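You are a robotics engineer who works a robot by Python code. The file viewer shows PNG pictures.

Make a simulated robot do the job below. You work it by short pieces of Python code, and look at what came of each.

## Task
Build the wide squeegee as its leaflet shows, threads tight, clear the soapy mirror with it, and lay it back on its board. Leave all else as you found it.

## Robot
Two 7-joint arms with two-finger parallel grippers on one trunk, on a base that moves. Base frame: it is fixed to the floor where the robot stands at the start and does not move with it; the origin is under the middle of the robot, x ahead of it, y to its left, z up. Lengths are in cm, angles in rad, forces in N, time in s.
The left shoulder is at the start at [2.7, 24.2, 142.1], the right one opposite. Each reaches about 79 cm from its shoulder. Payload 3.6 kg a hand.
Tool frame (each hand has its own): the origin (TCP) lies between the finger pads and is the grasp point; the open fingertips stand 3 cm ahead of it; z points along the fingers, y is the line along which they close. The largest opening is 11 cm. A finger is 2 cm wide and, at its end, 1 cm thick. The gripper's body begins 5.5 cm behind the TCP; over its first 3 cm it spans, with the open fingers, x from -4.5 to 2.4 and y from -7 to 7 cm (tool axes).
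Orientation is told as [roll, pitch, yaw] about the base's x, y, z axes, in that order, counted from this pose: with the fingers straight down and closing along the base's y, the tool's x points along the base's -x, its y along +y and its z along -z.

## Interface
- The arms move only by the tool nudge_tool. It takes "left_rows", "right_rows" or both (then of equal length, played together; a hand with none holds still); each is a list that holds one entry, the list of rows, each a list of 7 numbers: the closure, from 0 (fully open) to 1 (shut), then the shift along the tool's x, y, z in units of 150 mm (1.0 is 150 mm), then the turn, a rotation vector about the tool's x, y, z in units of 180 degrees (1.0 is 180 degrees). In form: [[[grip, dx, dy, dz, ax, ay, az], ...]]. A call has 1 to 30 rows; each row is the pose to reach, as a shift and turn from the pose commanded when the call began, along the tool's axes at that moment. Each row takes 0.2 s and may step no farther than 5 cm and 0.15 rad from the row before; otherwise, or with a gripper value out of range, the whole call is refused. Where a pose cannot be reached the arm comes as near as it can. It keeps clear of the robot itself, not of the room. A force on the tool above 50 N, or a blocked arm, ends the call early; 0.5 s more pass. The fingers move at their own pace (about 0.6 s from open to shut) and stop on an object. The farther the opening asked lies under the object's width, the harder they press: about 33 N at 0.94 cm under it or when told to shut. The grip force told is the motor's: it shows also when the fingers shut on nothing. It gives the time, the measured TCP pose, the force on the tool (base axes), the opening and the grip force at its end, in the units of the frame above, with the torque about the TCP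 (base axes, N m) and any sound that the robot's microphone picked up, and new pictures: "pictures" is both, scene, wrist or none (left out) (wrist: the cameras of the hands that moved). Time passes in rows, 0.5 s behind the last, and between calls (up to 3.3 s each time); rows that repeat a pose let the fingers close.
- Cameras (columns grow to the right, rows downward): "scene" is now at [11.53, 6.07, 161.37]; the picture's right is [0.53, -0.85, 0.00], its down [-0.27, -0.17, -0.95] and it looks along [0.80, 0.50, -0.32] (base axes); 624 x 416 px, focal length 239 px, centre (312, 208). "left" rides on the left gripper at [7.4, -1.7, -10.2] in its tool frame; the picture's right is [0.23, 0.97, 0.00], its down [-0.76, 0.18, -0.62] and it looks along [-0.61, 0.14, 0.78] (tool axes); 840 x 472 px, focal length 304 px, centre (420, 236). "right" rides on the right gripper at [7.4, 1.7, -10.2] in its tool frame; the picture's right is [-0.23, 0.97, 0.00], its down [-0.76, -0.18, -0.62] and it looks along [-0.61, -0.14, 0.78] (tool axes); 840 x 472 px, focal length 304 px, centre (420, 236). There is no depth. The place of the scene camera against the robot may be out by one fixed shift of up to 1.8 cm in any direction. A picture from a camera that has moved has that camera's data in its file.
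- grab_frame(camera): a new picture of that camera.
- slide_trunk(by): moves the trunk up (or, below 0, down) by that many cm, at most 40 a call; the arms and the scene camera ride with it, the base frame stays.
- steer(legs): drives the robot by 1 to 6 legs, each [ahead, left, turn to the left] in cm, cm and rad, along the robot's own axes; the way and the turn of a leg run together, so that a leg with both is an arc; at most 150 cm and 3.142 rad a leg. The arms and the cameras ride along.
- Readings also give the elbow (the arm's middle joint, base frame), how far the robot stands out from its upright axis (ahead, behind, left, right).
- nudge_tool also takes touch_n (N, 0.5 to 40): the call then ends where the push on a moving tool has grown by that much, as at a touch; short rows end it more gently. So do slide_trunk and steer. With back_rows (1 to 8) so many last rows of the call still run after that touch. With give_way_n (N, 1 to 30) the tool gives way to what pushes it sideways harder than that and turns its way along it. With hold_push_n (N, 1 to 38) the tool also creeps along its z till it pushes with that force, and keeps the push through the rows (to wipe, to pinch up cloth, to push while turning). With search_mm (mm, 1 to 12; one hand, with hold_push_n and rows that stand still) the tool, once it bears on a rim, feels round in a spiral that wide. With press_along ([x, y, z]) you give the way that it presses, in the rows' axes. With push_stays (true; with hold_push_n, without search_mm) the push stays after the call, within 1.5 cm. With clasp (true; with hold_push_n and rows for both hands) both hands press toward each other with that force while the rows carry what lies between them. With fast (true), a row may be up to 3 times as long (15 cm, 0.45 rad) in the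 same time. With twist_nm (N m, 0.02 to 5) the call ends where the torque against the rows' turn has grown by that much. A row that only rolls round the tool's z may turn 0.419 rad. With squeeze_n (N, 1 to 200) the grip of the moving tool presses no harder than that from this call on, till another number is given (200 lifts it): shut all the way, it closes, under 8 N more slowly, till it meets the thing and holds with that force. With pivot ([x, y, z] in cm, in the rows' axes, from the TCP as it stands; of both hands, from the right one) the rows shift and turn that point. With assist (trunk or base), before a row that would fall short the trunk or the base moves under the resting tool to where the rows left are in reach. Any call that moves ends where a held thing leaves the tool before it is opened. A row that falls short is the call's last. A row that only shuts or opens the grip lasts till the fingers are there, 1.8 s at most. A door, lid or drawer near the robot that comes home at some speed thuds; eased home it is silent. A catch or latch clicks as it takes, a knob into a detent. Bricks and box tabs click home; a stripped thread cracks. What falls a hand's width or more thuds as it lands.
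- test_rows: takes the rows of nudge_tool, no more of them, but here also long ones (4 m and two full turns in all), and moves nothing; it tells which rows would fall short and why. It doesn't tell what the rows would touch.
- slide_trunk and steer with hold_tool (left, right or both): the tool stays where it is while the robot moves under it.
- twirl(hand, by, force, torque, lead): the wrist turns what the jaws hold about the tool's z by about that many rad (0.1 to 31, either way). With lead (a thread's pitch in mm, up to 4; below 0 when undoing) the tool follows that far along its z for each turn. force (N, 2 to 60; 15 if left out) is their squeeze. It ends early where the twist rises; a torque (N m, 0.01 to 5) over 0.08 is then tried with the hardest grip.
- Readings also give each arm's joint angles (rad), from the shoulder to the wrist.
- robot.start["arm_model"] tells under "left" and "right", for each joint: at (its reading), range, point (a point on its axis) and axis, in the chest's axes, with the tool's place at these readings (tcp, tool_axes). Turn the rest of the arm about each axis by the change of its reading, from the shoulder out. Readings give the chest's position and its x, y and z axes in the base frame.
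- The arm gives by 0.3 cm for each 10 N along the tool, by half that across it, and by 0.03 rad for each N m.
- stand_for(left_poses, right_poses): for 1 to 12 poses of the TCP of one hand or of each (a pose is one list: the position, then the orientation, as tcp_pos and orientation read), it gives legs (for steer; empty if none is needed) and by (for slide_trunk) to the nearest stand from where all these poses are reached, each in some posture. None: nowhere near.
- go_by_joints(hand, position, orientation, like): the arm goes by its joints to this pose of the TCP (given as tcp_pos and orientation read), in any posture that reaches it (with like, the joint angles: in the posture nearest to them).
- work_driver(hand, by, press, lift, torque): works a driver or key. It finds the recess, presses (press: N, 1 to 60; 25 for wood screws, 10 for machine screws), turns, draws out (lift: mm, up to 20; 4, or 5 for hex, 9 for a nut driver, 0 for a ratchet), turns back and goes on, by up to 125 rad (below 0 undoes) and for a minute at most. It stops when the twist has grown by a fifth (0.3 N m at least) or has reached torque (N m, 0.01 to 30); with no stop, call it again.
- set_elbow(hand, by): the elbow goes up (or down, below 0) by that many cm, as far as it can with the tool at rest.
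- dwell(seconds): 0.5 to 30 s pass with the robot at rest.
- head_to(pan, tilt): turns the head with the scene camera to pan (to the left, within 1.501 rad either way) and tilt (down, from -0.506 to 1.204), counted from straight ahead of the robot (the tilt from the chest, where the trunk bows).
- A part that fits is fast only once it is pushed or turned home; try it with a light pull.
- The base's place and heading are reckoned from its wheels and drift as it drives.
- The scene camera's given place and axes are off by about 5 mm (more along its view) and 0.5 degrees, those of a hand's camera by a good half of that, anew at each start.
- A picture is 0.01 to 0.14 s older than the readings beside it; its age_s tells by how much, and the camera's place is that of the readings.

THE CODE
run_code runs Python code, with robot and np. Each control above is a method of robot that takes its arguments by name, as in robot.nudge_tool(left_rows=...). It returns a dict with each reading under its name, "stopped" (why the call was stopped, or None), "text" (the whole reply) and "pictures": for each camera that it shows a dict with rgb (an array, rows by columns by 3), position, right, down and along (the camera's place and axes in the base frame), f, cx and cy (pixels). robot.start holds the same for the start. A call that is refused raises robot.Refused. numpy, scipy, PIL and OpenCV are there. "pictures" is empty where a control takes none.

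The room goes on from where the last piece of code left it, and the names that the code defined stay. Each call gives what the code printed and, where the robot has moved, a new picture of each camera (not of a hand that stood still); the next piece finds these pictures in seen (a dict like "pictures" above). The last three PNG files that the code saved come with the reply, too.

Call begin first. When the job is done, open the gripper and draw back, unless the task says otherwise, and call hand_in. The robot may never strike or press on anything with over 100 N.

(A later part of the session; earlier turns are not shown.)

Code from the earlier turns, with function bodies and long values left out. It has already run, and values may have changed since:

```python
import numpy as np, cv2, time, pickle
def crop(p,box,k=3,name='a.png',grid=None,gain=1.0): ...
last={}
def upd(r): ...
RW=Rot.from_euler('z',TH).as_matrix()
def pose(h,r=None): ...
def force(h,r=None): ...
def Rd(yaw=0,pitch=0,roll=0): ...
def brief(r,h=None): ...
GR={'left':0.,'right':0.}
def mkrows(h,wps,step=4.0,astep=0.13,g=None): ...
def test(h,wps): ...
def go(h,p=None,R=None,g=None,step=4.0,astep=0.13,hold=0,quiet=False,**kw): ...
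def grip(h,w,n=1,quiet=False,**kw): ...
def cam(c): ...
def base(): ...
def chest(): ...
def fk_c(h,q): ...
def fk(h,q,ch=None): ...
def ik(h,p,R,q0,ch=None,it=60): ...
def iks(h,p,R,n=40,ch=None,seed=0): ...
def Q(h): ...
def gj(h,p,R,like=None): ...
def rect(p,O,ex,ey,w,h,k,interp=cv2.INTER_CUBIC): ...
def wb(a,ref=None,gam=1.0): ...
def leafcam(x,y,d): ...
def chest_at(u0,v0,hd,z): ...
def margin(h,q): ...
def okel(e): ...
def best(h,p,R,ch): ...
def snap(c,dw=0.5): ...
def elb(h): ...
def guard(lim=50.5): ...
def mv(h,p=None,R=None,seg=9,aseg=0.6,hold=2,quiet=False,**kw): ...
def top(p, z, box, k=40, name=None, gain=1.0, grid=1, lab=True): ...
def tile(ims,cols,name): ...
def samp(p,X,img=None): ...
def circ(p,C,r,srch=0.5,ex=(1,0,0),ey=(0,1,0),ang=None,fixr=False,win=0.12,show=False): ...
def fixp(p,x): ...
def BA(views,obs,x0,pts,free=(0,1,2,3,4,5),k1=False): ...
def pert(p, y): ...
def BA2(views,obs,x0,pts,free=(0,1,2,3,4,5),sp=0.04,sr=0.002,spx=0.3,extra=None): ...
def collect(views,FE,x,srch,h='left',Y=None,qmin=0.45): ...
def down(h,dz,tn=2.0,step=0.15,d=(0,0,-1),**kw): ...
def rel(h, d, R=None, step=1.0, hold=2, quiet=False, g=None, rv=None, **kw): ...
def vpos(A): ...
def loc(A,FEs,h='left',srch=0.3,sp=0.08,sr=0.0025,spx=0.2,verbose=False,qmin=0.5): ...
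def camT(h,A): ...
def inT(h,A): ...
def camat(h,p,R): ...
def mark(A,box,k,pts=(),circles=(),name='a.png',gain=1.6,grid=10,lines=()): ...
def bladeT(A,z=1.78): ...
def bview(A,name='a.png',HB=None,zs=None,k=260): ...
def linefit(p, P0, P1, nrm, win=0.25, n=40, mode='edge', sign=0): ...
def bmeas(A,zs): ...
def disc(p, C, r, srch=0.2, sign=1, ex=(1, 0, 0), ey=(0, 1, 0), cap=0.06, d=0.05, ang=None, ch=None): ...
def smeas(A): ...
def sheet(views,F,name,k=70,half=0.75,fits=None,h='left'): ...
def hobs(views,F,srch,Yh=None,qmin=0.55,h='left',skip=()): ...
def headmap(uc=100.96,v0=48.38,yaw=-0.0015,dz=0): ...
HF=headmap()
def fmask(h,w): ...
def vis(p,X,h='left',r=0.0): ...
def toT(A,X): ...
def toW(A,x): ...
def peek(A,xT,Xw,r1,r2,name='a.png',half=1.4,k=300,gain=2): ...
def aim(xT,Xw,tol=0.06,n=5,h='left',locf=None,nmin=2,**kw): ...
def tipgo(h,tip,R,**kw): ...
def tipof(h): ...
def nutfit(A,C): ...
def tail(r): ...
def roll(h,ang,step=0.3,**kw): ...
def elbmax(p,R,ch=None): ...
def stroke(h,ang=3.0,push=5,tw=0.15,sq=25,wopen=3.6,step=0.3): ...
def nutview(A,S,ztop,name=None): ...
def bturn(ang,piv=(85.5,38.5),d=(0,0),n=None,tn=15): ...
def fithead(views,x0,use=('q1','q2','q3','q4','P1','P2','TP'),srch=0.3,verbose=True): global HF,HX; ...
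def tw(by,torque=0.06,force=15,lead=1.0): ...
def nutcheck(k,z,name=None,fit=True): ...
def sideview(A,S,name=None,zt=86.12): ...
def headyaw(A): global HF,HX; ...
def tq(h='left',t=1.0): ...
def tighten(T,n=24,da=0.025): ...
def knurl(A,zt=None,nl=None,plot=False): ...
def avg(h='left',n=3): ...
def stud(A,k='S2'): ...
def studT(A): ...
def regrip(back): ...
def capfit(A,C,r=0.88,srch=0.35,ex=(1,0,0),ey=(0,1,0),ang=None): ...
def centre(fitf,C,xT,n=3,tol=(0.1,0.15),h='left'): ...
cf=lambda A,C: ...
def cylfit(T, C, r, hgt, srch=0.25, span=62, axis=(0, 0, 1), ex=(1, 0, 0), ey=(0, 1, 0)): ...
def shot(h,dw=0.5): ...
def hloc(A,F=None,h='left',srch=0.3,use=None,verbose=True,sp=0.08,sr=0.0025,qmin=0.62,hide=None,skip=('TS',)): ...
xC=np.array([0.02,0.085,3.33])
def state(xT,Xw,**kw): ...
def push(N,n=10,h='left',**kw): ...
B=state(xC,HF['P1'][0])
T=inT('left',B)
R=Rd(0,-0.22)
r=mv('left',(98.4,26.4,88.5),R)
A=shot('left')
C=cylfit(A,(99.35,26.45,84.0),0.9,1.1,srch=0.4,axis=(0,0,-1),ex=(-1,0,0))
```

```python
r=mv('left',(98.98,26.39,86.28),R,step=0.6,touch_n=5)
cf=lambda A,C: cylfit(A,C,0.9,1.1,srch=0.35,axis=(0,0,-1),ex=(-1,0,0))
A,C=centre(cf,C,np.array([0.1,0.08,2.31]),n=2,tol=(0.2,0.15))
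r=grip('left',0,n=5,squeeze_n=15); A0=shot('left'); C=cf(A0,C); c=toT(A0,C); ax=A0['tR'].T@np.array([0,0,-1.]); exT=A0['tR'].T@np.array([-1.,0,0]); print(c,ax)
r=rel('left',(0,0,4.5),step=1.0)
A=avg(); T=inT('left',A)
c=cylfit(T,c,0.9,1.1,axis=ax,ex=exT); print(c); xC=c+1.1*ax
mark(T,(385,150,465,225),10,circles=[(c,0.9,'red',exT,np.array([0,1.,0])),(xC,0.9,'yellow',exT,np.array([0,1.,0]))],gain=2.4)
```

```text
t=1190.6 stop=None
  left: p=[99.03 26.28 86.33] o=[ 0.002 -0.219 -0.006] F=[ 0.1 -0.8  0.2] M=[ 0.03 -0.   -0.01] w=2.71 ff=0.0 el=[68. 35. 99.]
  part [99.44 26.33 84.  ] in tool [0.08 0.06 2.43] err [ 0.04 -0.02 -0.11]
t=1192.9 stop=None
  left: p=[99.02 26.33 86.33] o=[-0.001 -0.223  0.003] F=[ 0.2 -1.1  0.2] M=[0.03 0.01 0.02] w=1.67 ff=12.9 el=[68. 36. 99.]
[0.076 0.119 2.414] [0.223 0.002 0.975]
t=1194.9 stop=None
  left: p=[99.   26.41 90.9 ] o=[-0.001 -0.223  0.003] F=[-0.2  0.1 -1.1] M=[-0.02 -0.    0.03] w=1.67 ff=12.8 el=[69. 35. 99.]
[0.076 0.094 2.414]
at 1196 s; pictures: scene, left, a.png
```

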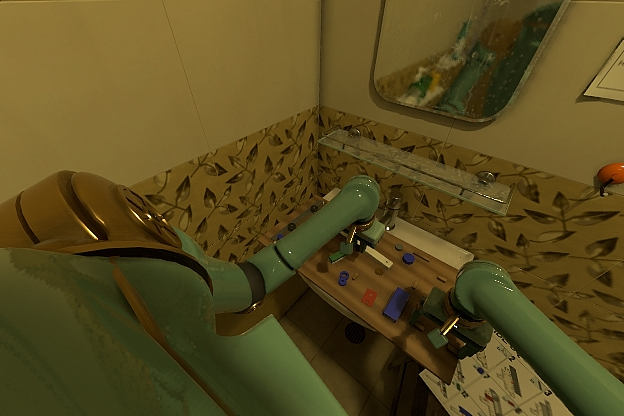

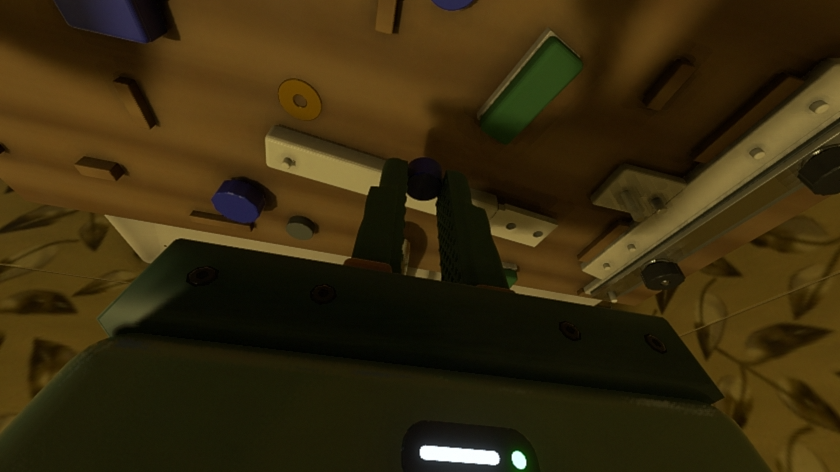

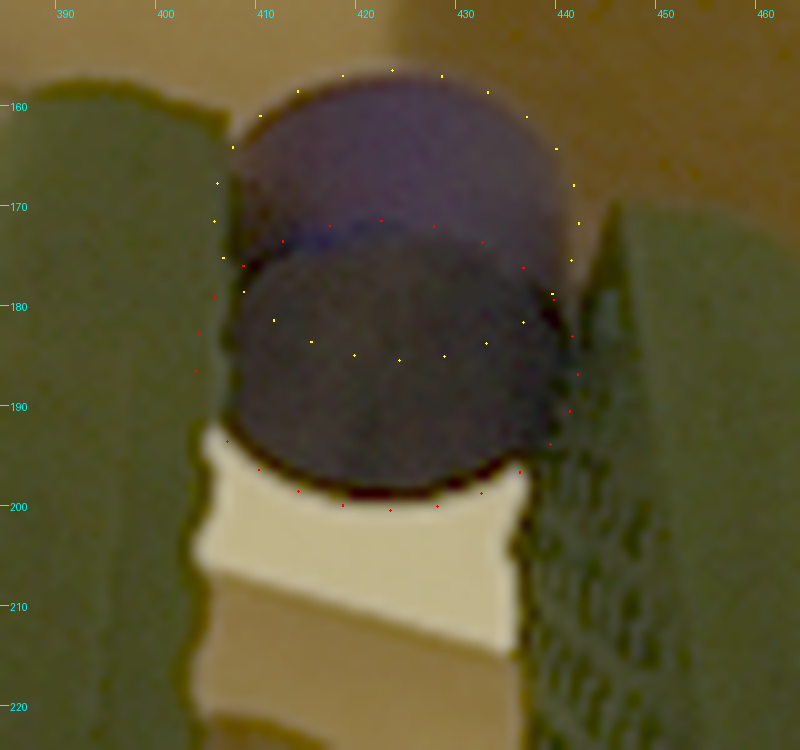

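```python
r=mv('left',(103,42,91.5),R,quiet=True); VV=[shot('left')]
r=mv('left',(107,47,90.8),R,quiet=True); VV.append(shot('left'))
fithead(VV,HX,use=('q1','q2','q3','q4','P2','TP'))
P=HF['P2'][0]+np.array([0,0,0.5])-R@xC
r=mv('left',P+np.array([0,0,0.5]),R,step=1,touch_n=5); print(Q('left'))
VV.append(shot('left')); fithead(VV,HX,use=('q1','q2','q3','q4','TP'))
GONE={'P1','P2'}
r=rel('left',(0,0,-0.65),quiet=True)
A,e,m=aim(xC,HF['P2'][0]+np.array([0,0,0.3]),n=5,tol=0.05)
mark(A,(300,20,560,240),4,circles=[(HF[k][0],HF[k][1],'red') for k in HF]+[(toW(A,xC),0.9,'cyan'),(toW(A,c),0.9,'lime')],gain=2.2)
```

```text
head [100.363  47.386   0.012] [(0, 'q3', 0.1), (0, 'TP', 0.13), (1, 'q3', 0.11), (1, 'q4', 0.12)]
t=1203.1 stop=None
  left: p=[110.45  47.25  89.84] o=[-0.003 -0.22  -0.006] F=[-0.5 -0.   0.3] M=[-0.02  0.02 -0.01] w=1.67 ff=12.7 el=[ 78.  41. 108.]
[ 0.77   0.576 -0.035  0.904  1.031 -1.731  0.356]
head [100.417  47.397   0.006] [(0, 'q3', 0.14), (0, 'TP', 0.16), (1, 'q3', 0.08), (1, 'q4', 0.09), (2, 'q4', 0.07)]
   hloc [('S2', 0.6), ('q4', 0.9)] [ 0.06  0.05 -0.12] [ 0.9 -1.8  2.7]
  aim err [ 0.173 -0.024  0.044] mean [ 0.173 -0.024  0.044] o [-0.001 -0.222 -0.004]
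   hloc [('S2', 0.6), ('q4', 0.9)] [-0.02  0.08 -0.08] [ 0.5 -1.7  2.3]
  aim err [ 0.026  0.081 -0.039] mean [ 0.013  0.04  -0.02 ] o [-0.002 -0.222 -0.005]
   hloc [('S2', 0.7), ('q4', 0.9)] [ 0.    0.09 -0.12] [ 0.8 -1.8  2.5]
  aim err [-0.     0.072  0.003] mean [-0.     0.024  0.001] o [-0.001 -0.222 -0.005]
   hloc [('S2', 0.7), ('q4', 1.1)] [-0.01  0.09 -0.1 ] [ 0.7 -1.9  2.5]
  aim err [ 0.015  0.067 -0.019] mean [ 0.004  0.017 -0.005] o [-0.002 -0.222 -0.005]
   hloc [('S2', 0.6), ('q4', 0.8)] [ 0.02  0.02 -0.07] [ 0.4 -1.8  2.6]
  aim err [-0.014 -0.08   0.001] mean [-0.003 -0.016  0.   ] o [-0.002 -0.223 -0.003]
   hloc [('S2', 0.7), ('q4', 0.9)] [ 0.04 -0.03 -0.09] [ 0.4 -2.   3.3]
  aim err [ 0.025 -0.02  -0.055] mean [ 0.004 -0.003 -0.009] o [-0.002 -0.223 -0.004]
at 1211 s; pictures: scene, left, a.png
```

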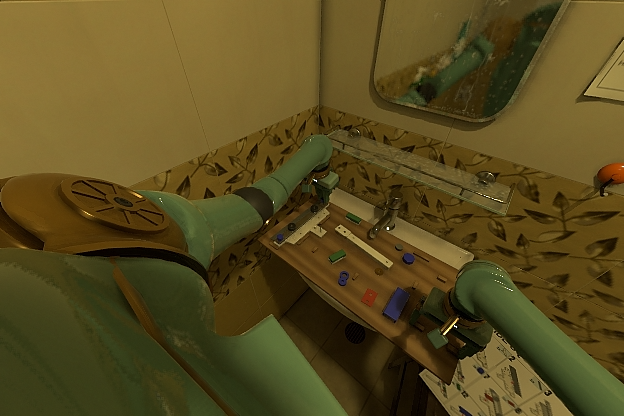

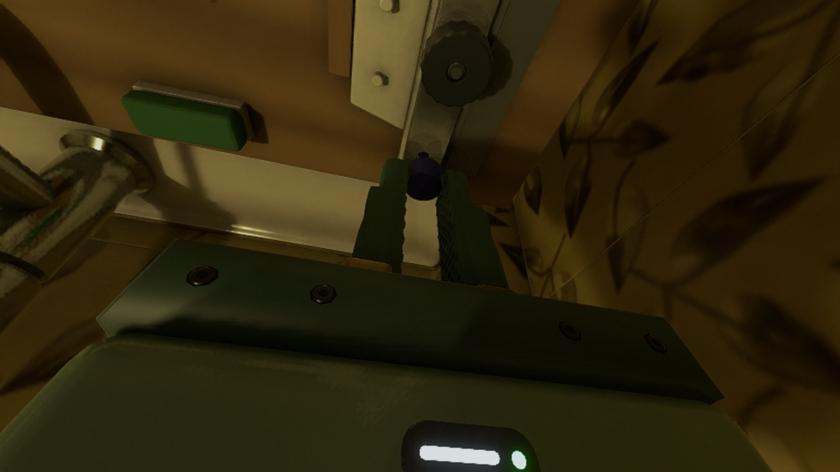

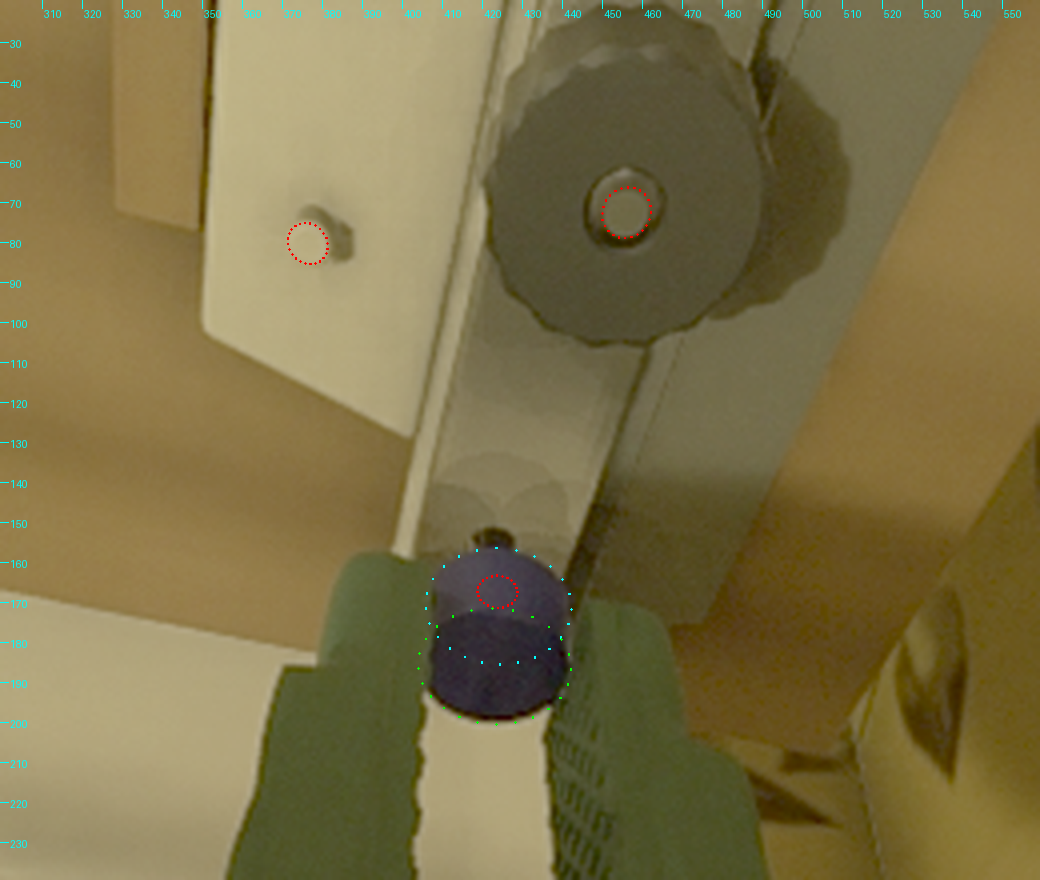

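```python
for i in range(3):
    z=(pose('left')[0]+pose('left')[1]@xC)[2]
    r=down('left',z-84.15,tn=5,step=0.08); tail(r)
    B=state(xC,HF['P2'][0]); dz=(toW(B,xC)-HF['P2'][0])[2]
    if force('left')[2]>2.5 or dz<-0.8: break
T=inT('left',B); print(cylfit(T,c,0.9,1.1,axis=ax,ex=exT))
if dz<-0.7:
    r=grip('left',0,n=3,squeeze_n=200)
    r=push(15,12,press_along=[float(x) for x in ax])
    B=state(xC,HF['P2'][0])
crop(B,(345,110,505,260),6,'a.png',gain=2.4)
```

```text
t=1214.8 stop=None
  left: p=[110.57  47.31  87.88] o=[-0.003 -0.22  -0.006] F=[-1.   0.6  3.7] M=[-0.    0.02 -0.03] w=1.67 ff=12.3 el=[ 78.  41. 109.]
left joints allow a turn about the tool's z of: [3.316, -3.316]
  at [ 0.11  0.03 -0.92] F [-0.8  0.5  3.1] z 87.83 ['S2', 'q4']
[0.071 0.094 2.415]
t=1216.2 stop=None
  left: p=[110.57  47.35  87.9 ] o=[-0.004 -0.214 -0.002] F=[-1.1 -0.   5.5] M=[0.03 0.03 0.04] w=1.63 ff=33.4 el=[ 79.  41. 109.]
t=1218.8 stop=None heard=snap
  left: p=[110.57  47.35  87.89] o=[-0.006 -0.223 -0.003] F=[-2.5 -0.6 13.8] M=[ 0.06  0.07 -0.04] w=1.63 ff=33.1 el=[ 79.  41. 109.]
  right: p=[92.66  1.35 86.14] o=[ 0.004 -0.006 -0.   ] F=[3.7 1.8 0. ] M=[-0.08 -0.09  0.05] w=9.57 ff=33.0 el=[ 75. -21. 109.]
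left joints allow a turn about the tool's z of: [3.316, -3.316] | heard: snap
  at [ 0.13  0.06 -0.9 ] F [-2.1 -0.4 14.6] z 87.88 ['S2', 'q4']
at 1220 s; pictures: scene, left, a.png
```

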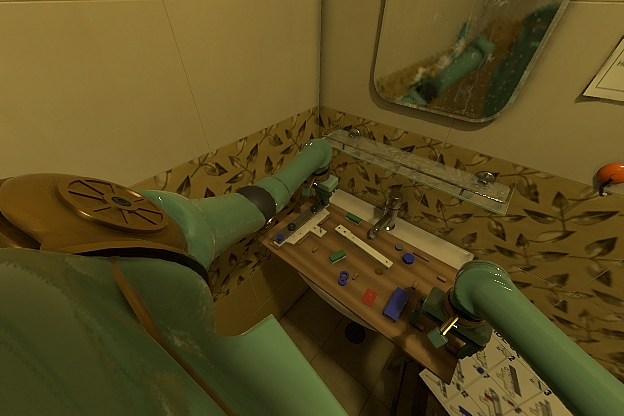

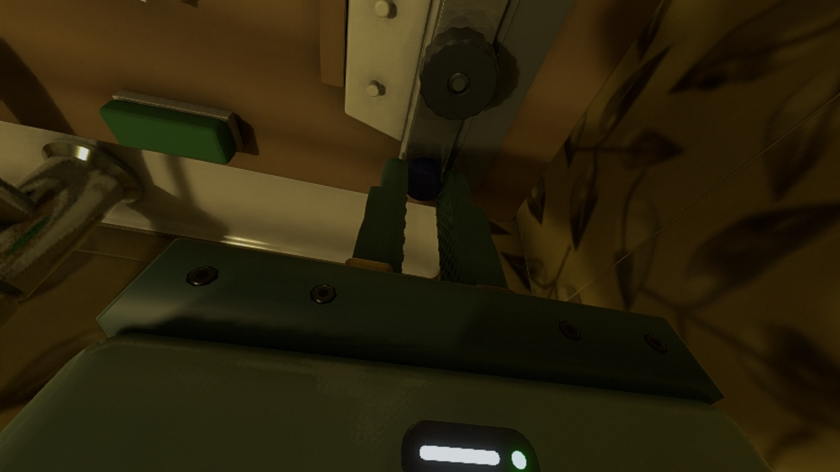

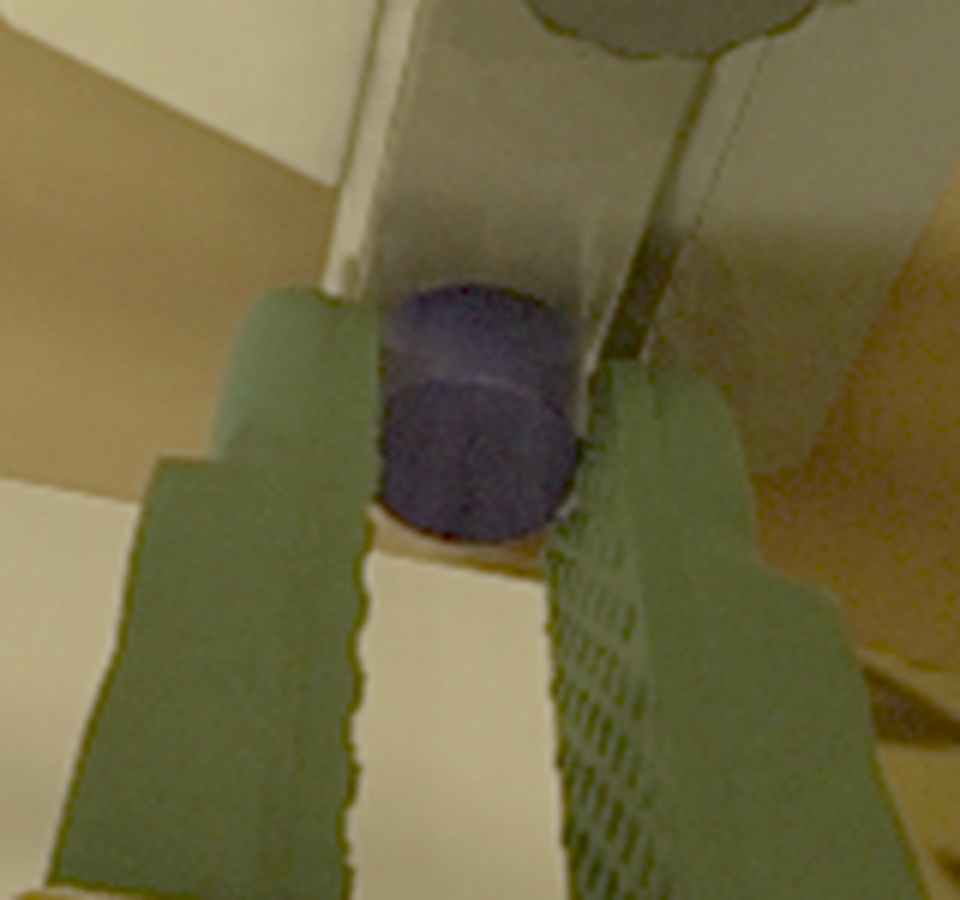

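```python
r=rel('left',(0,0,0.35),quiet=True)
r=grip('left',3.0,n=3,quiet=True)
r=rel('left',(-0.5,0,2.6),step=1.3,quiet=True); A=shot('left'); crop(A,(300,20,620,260),3,'b.png',gain=2)
r=mv('left',(103,42,92),R,quiet=True)
r=mv('left',(95,26,92),Rd(0.11,0),quiet=True)
r=grip('left',6,n=2,quiet=True)
test('left',[((91.2,17.7,86),Rd(0.11,0))])
r=mv('left',(92.5,18.2,89.5),Rd(0.11,0)); A=shot('left')
h1=circ(A,(89.87,17.55,83.0),0.35,srch=0.4); h2=circ(A,(92.05,17.8,83.0),0.35,srch=0.4); print(h1,h2)
top(A,83.0,(87,96,13,23),90,'a.png',1.6)
```

```text
every row is in reach
t=1229.5 stop=None
  left: p=[92.65 18.34 89.67] o=[-0.003 -0.003  0.105] F=[ 0.4 -0.6  1. ] M=[0.   0.04 0.01] w=6.03 ff=0.1 el=[ 72.  37. 101.]
{'C': array([90.267, 17.355, 83.   ]), 'r': np.float64(0.37800428018599774), 'q': 0.75, 'uv': array([418.972, 106.356]), 'e': 0.1457303911447525} {'C': array([92.522, 17.611, 83.   ]), 'r': np.float64(0.33222305457557677), 'q': 0.8125, 'uv': array([410.218, 146.86 ]), 'e': 0.1348545104265213}
at 1230 s; pictures: scene, left, b.png, a.png
```

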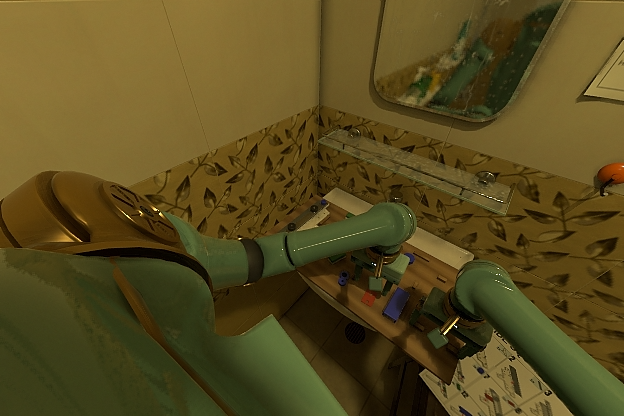

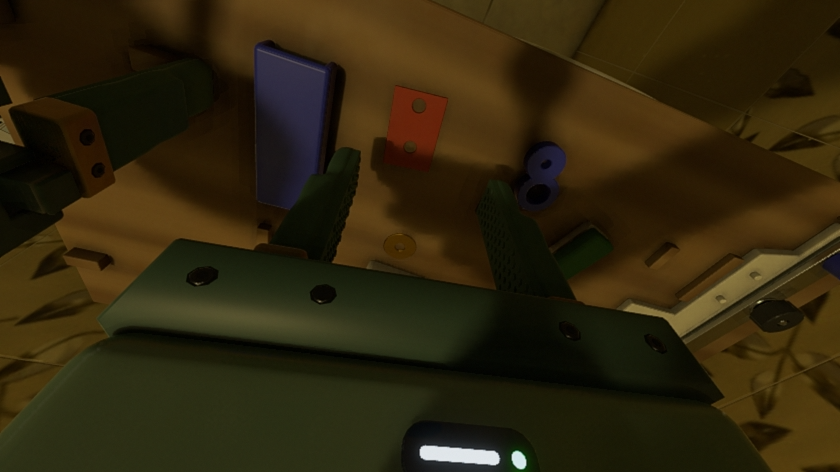

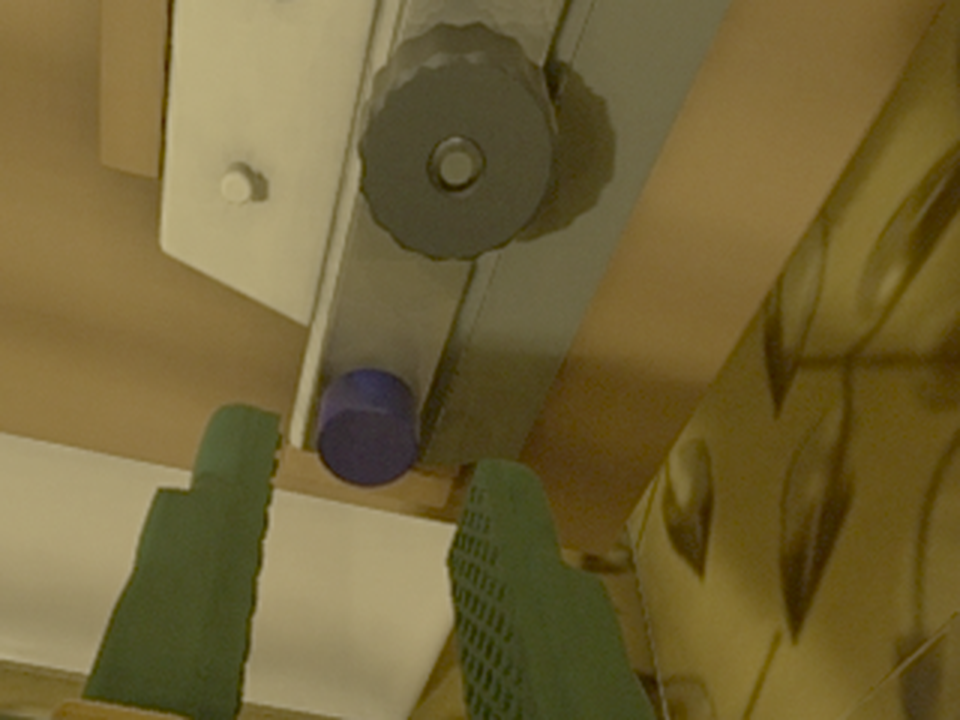

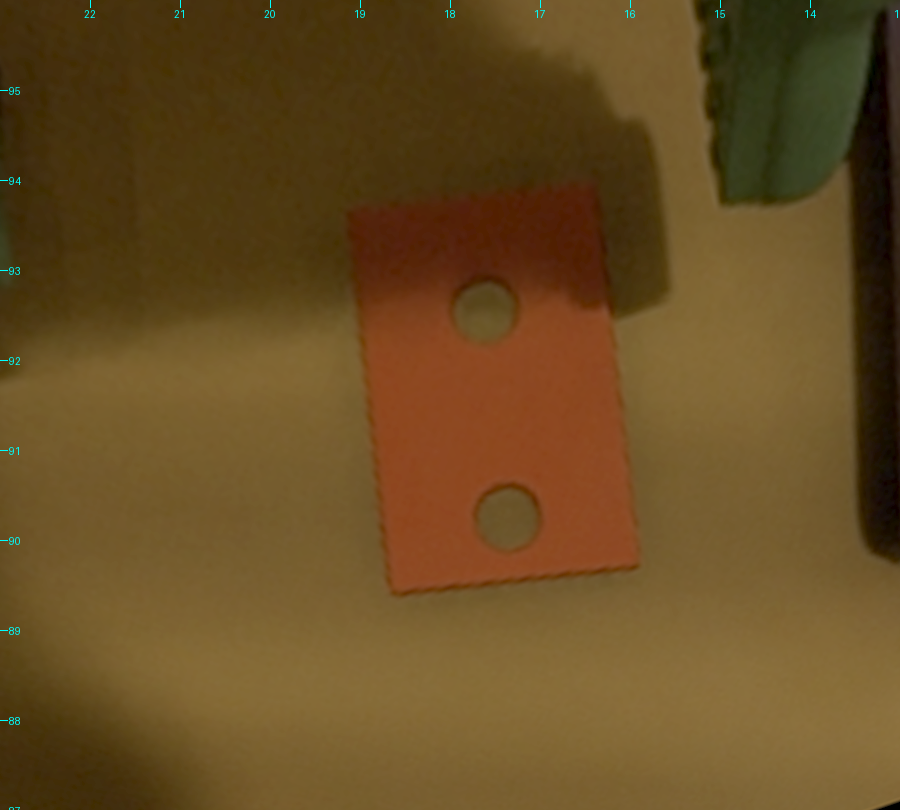

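```python
R=Rd(0.114,0)
r=grip('left',3.7,n=2,quiet=True)
r=mv('left',(91.65,17.45,86.6),R,step=0.8,touch_n=5)
A=shot('left'); h1=circ(A,(90.25,17.36,83.0),0.35,srch=0.4); h2=circ(A,(92.53,17.62,83.0),0.35,srch=0.4); print(toT(A,h1['C']),toT(A,h2['C']),h1['q'],h2['q'])
for i in range(3):
    r=down('left',pose('left')[0][2]-85.6,tn=2.5,step=0.07)
    M,F=tq(); print(F,M,pose('left')[0])
    if F[2]>0.8 or pose('left')[0][2]<85.75: break
A=shot('left'); crop(A,(345,110,505,260),6,'a.png',gain=2.2)
```

```text
t=1232.6 stop=None
  left: p=[91.49 17.34 86.57] o=[0.004 0.004 0.113] F=[0.  1.2 0.5] M=[-0.01 -0.01 -0.04] w=3.73 ff=0.1 el=[ 70.  37. 100.]
[1.33  0.04  3.541] [-0.997  0.011  3.536] 0.5 0.6875
t=1236.4 stop=stopped in row 14 (left hand): the force on the tool changed by as much as was asked; the commanded pose now lies on the row's line, as far along as the tool got
  left: p=[91.61 17.36 85.93] o=[0.002 0.003 0.113] F=[1.2 0.5 2.2] M=[-0.04 -0.03  0.03] w=3.72 ff=0.1 el=[ 70.  37. 101.]
[0.978 0.698 1.867] [-0.025 -0.047  0.033] [91.605 17.364 85.93 ]
at 1238 s; pictures: scene, left, a.png
```

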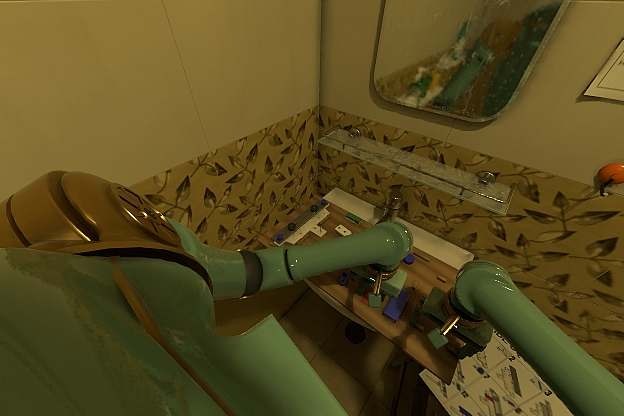

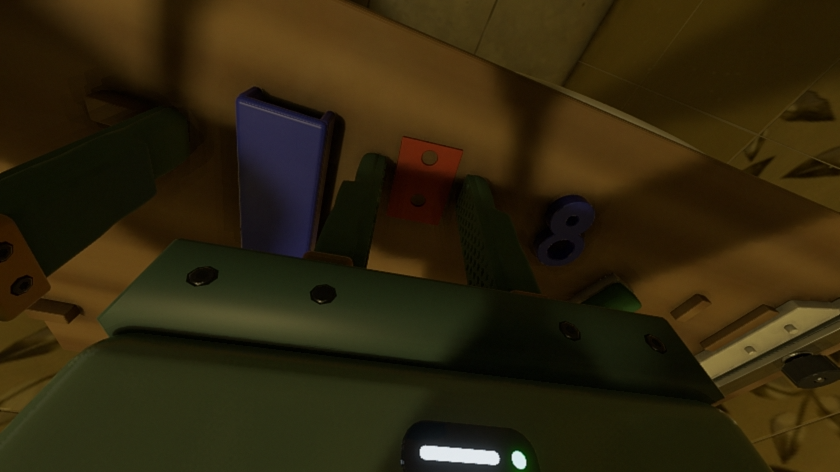

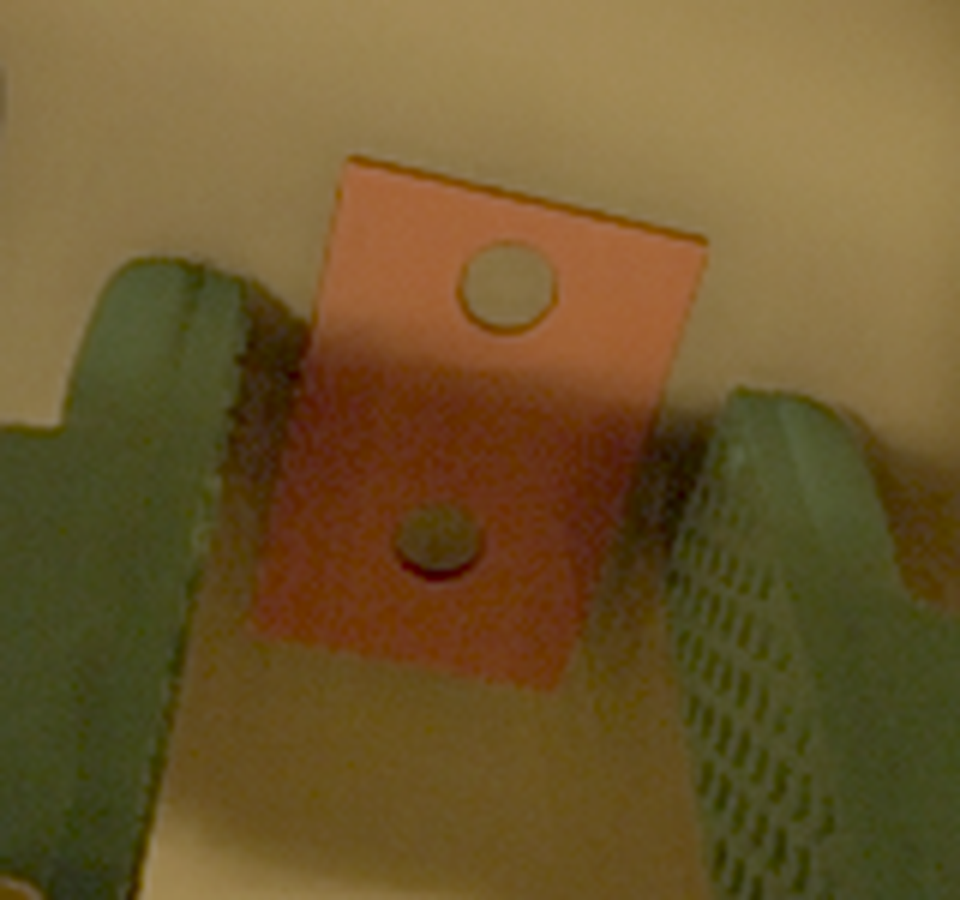

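```python
r=grip('left',1.8,n=7,squeeze_n=10)
A1=shot('left')
r=rel('left',(0,0,1.0),step=0.3)
A2=shot('left')
T=inT('left',A2); g1=circ(T,(1.42,0.08,2.92),0.35,srch=0.3); g2=circ(T,(-0.88,0.08,2.92),0.35,srch=0.3); print(g1,g2)
tile([crop(a,(345,110,505,260),4.5,None,gain=2.2) for a in (A1,A2)],2,'a.png')
```

```text
t=1240.6 stop=None
  left: p=[91.58 17.38 85.92] o=[0.001 0.    0.114] F=[-0.8 -0.4  0.4] M=[-0.04  0.    0.  ] w=2.73 ff=8.4 el=[ 70.  36. 100.]
t=1242.4 stop=None
  left: p=[91.55 17.38 86.95] o=[0.001 0.    0.114] F=[0.6 0.4 0.1] M=[-0.   -0.01 -0.03] w=2.73 ff=7.6 el=[ 70.  37. 100.]
{'C': array([1.292, 0.085, 2.92 ]), 'r': np.float64(0.3639356618902149), 'q': 0.8958333333333334, 'uv': array([429.64 , 159.037]), 'e': 0.3013232350349426} {'C': array([-1.061,  0.098,  2.92 ]), 'r': np.float64(0.36897250477631804), 'q': 0.9583333333333334, 'uv': array([418.216, 201.619]), 'e': 0.20321206748485565}
at 1243 s; pictures: scene, left, a.png
```

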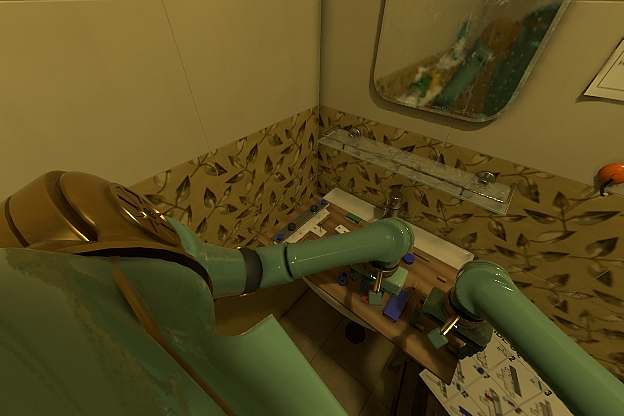

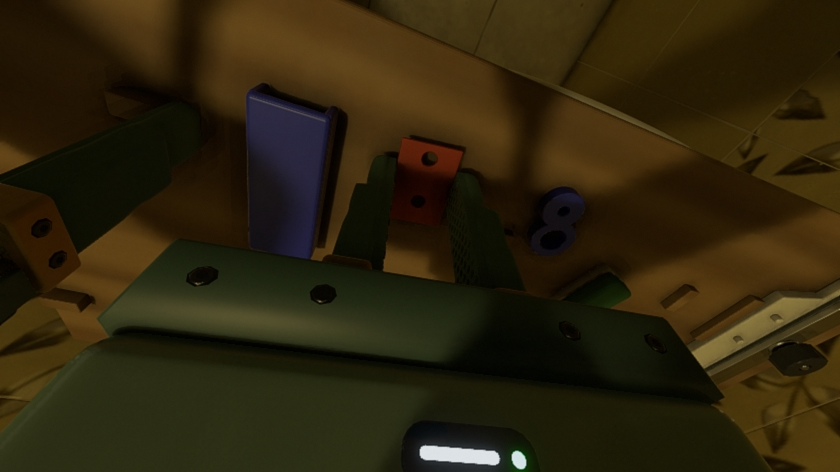

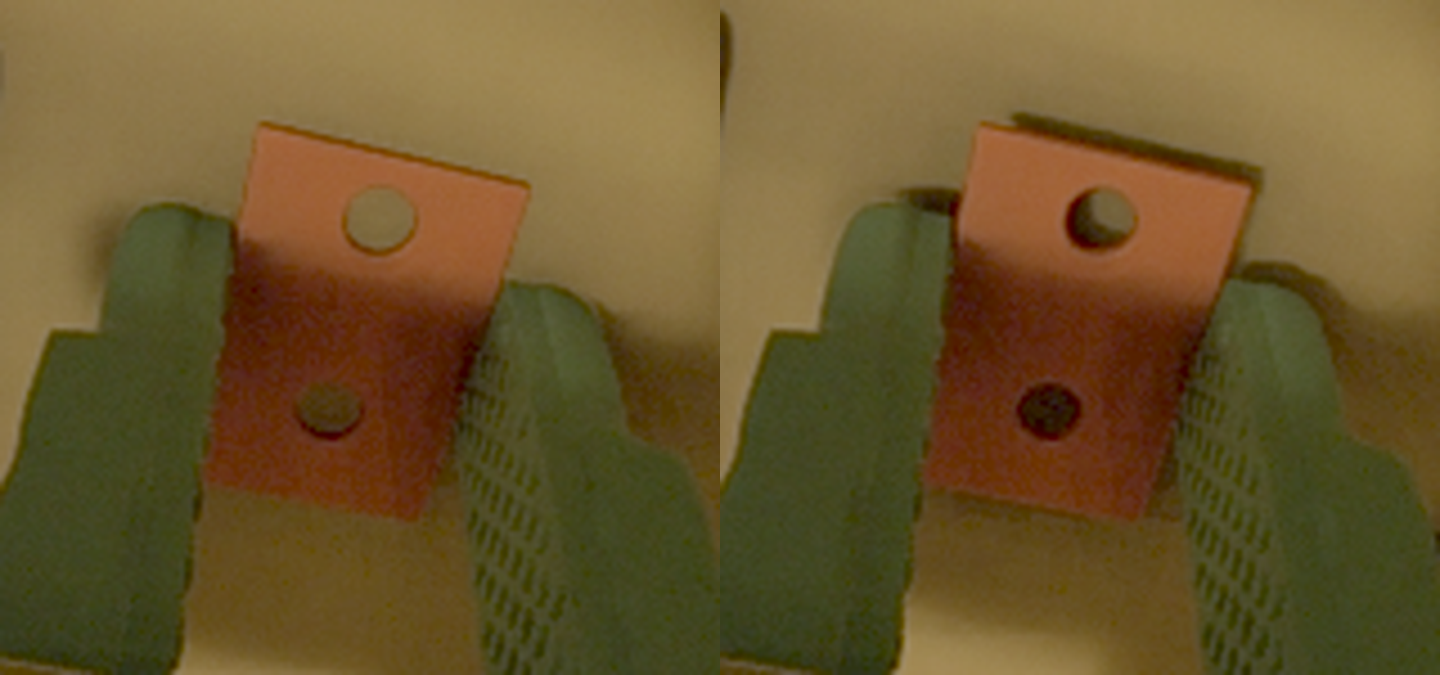

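```python
xG=np.array([-1.04,0.097,2.97]); xG2=np.array([1.28,0.085,2.97])
r=rel('left',(0,0,3.5),step=1.2,quiet=True)
r=mv('left',(97,30,91.5),Rd(-0.9,0),quiet=True)
R=Rd(-np.pi/2,0)
r=mv('left',(100.3,37.5,91.0),R,quiet=True); VV=[shot('left')]
r=mv('left',(100.3,41.1,90.6),R); VV.append(shot('left'))
fithead(VV,(100.33,47.35,-0.004),use=('q1','q2','q3','q4','TP','S1','S2'))
ims=[]
for a in VV:
    A,ks=hloc(a); ims.append(mark(A,(250,20,600,260),2.6,circles=[(HF[k][0],HF[k][1],'red') for k in HF]+[(toW(A,xG),0.36,'cyan'),(toW(A,xG2),0.36,'cyan')],gain=2.0,name=None,grid=None))
tile(ims,2,'a.png')
```

```text
t=1250.3 stop=None
  left: p=[100.28  41.29  90.67] o=[ 0.001 -0.004 -1.569] F=[ 1.1 -1.2  0.7] M=[0.   0.01 0.01] w=2.73 ff=8.3 el=[ 72.  45. 106.]
head [100.499  47.416  -0.008] [(0, 'q3', 0.01), (0, 'q4', 0.04), (0, 'TP', 0.02), (1, 'q1', 0.02), (1, 'q2', 0.02), (1, 'q3', 0.07), (1, 'q4', 0.05), (1, 'TP', 0.1), (1, 'S2', 0.06)]
   hloc [('q3', 0.1), ('q4', 0.2), ('TP', 0.1)] [ 0.01  0.01 -0.07] [-0.4  0.4 -1.4]
   hloc [('S2', 0.5), ('q1', 0.4), ('q2', 0.2), ('q3', 1.1), ('q4', 0.7), ('TP', 1.7)] [ 0.01 -0.   -0.01] [-0.4  0.9 -0.9]
at 1251 s; pictures: scene, left, a.png
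```

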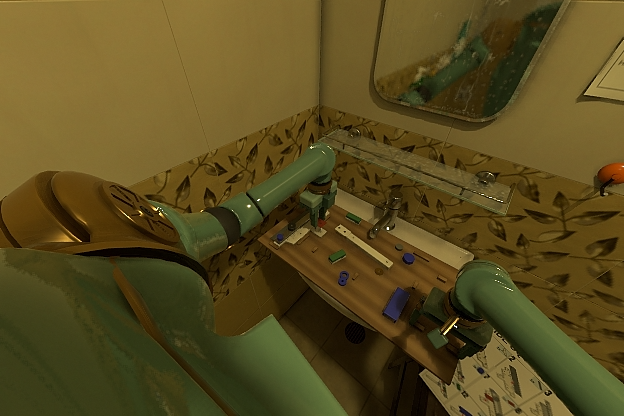

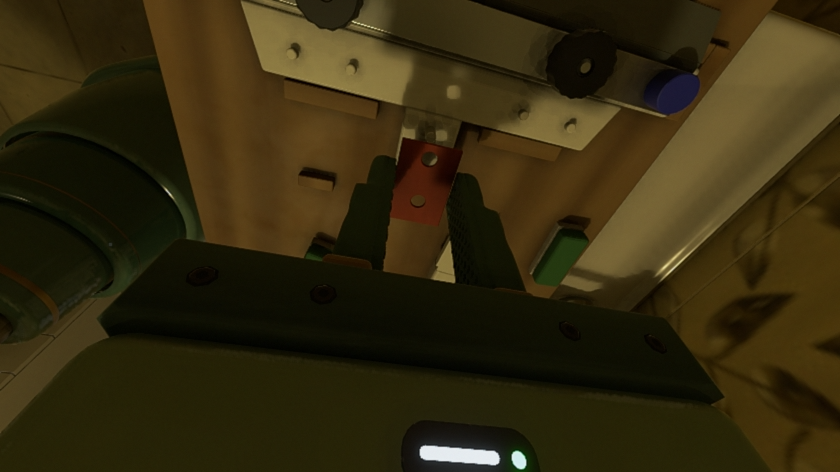

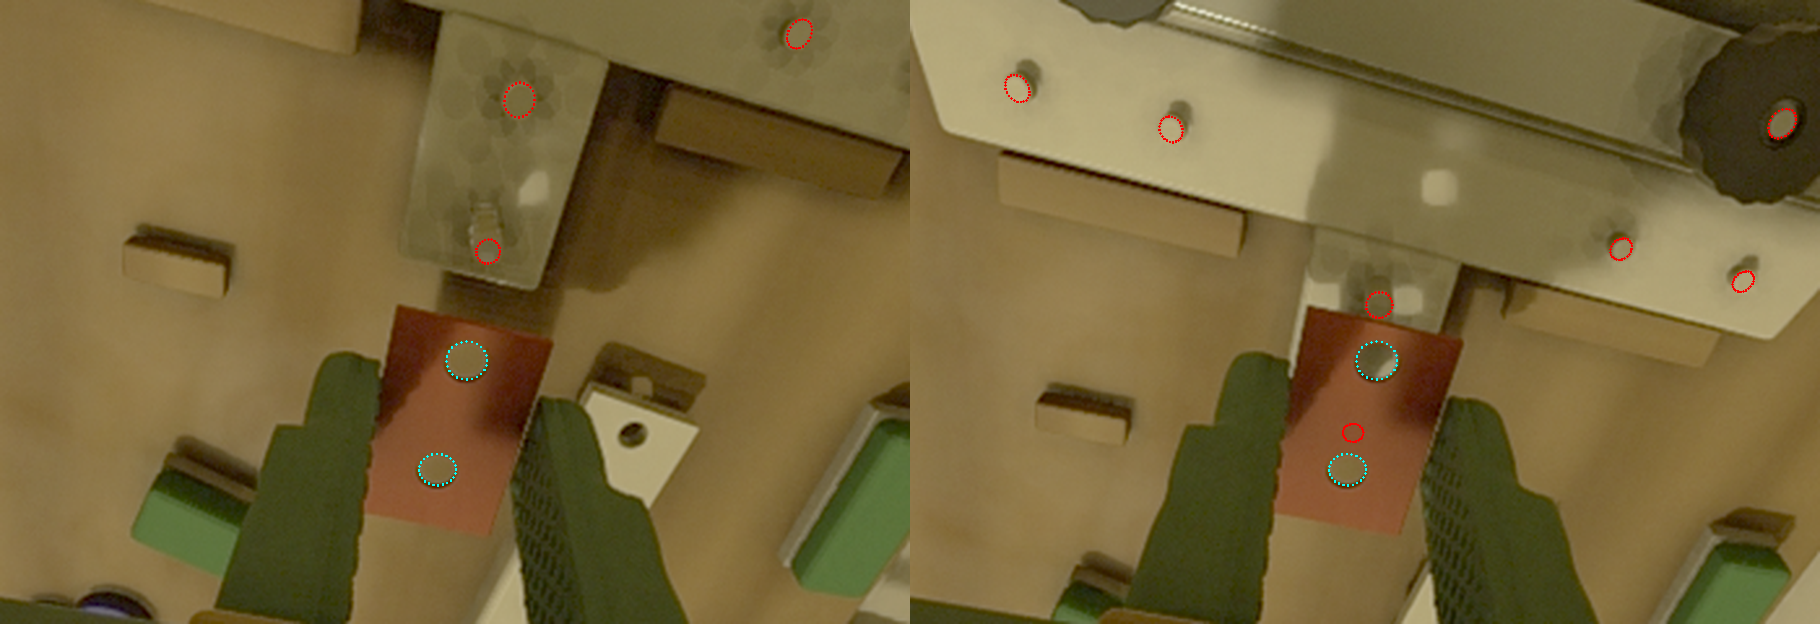

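```python
TS=HF['TS'][0]; R=Rd(-np.pi/2+HX[2],0)
r=mv('left',TS+np.array([0,0,0.3])-R@xG,R,step=0.6)
A,e,m=aim(xG,TS+np.array([0,0,0.25]),n=5,tol=0.045,skip=('TS','TP'))
d=toW(A,xG2)-toW(A,xG); print('yaw err',np.arctan2(d[1],d[0])-np.pi/2-HX[2])
mark(A,(385,125,465,230),9,circles=[(HF[k][0],HF[k][1],'lime') for k in('TS','TP')]+[(toW(A,xG),0.36,'cyan'),(toW(A,xG2),0.36,'cyan')],gain=2.0)
```

```text
t=1251.9 stop=None
  left: p=[100.4   41.03  89.43] o=[-0.004  0.006 -1.584] F=[ 0.5  0.  -0.4] M=[0.02 0.02 0.01] w=2.73 ff=8.1 el=[ 72.  44. 105.]
   hloc [('S2', 0.5), ('q1', 0.3), ('q2', 0.1), ('q4', 1.1)] [-0.06  0.13 -0.05] [-1.  -1.5 -1.6]
  aim err [0.068 0.062 0.025] mean [0.068 0.062 0.025] o [-0.001  0.004 -1.587]
   hloc [('S2', 0.4), ('q1', 0.3), ('q2', 0.2), ('q4', 1.2)] [-0.01  0.06  0.04] [-0.7 -1.7 -2.8]
  aim err [0.006 0.047 0.014] mean [0.003 0.023 0.007] o [-0.     0.003 -1.587]
yaw err -0.0032538017437743916
at 1254 s; pictures: scene, left, a.png
```

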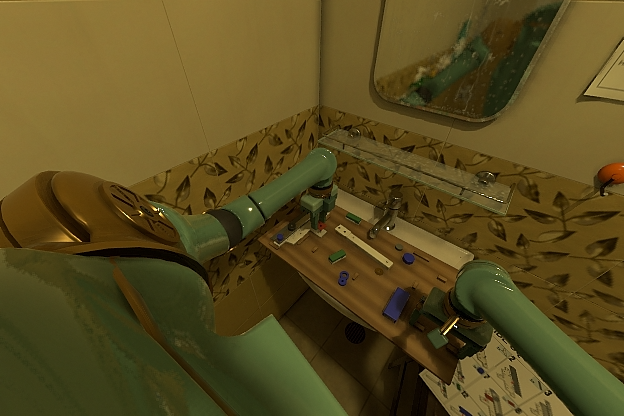

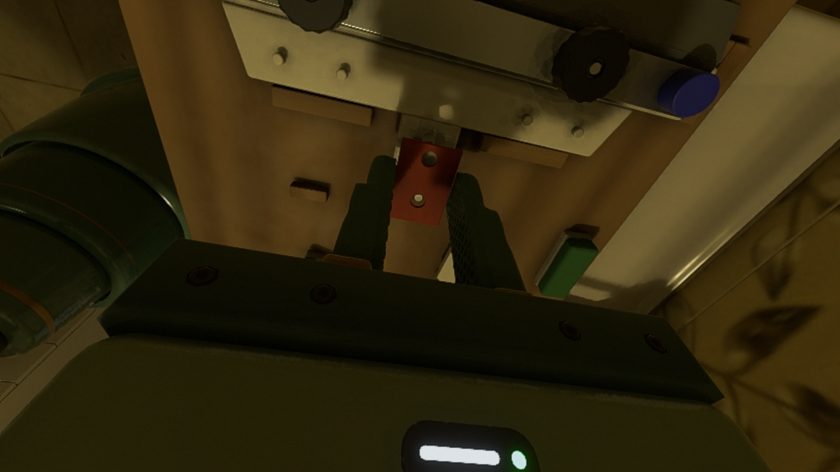

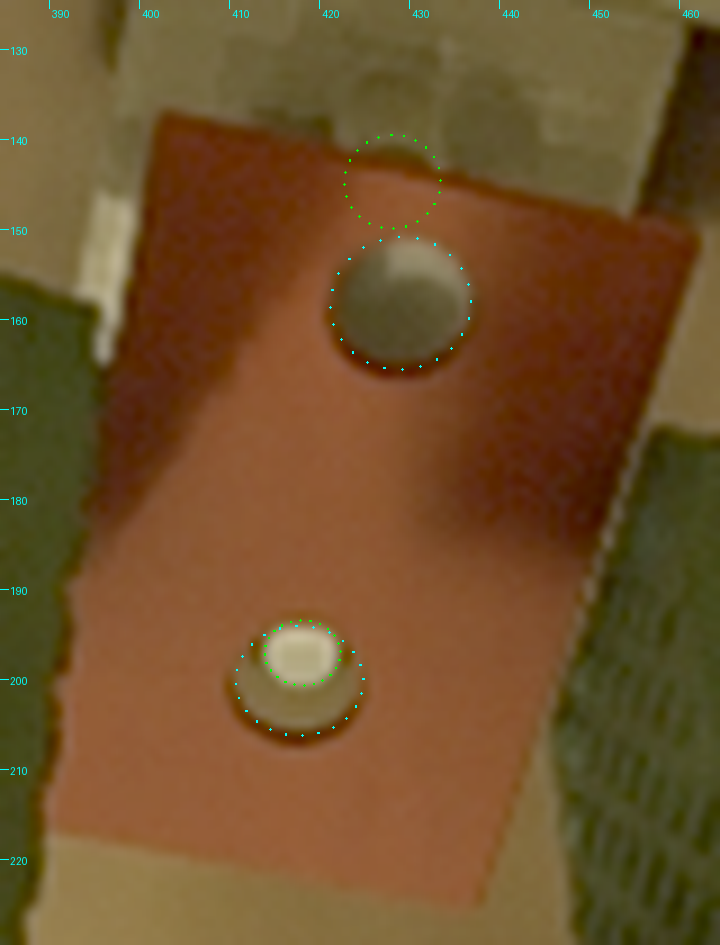

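```python
def descend(xT,ztarget,tn=2.5,step=0.1,tries=4,fmax=1.8):
    for i in range(tries):
        p,Rr=pose('left'); z=(p+Rr@xT)[2]
        if z-ztarget<0.12: break
        r=down('left',z-ztarget,tn=tn,step=step); 
        if 'heard' in r: print('  heard',r['heard'])
        if not r['stopped']: break
        upd(robot.dwell(seconds=0.8)); F=RW.T@np.array(last['left_mean force']); print('   mean F',F.round(1))
        if F[2]>fmax: break
    p,Rr=pose('left'); print('  part z',(p+Rr@xT)[2].round(2))
descend(xG,85.05)
A=shot('left'); A,ks=hloc(A,skip=('TS','TP')); print(toW(A,xG)-HF['TS'][0],toW(A,xG2)-HF['TP'][0],force('left'))
mark(A,(385,125,465,230),9,circles=[(HF[k][0],HF[k][1],'lime') for k in('TS','TP')]+[(toW(A,xG),0.36,'cyan'),(toW(A,xG2),0.36,'cyan')],gain=2.0)
```

```text
t=1256.8 stop=None
  left: p=[100.42  41.17  88.2 ] o=[-0.002  0.006 -1.584] F=[-0.5 -0.8  0.3] M=[-0.02 -0.   -0.01] w=2.73 ff=8.0 el=[ 72.  44. 105.]
  part z 85.22
   hloc [('S2', 0.3), ('q1', 0.9), ('q2', 0.4), ('q3', 1.8)] [-0.04 -0.04 -0.08] [-1.6 -1.5 -3.2]
[ 0.005 -0.101 -1.042] [ 0.015 -0.051  0.355] [-0.68  -0.383 -0.2  ]
at 1257 s; pictures: scene, left, a.png
```

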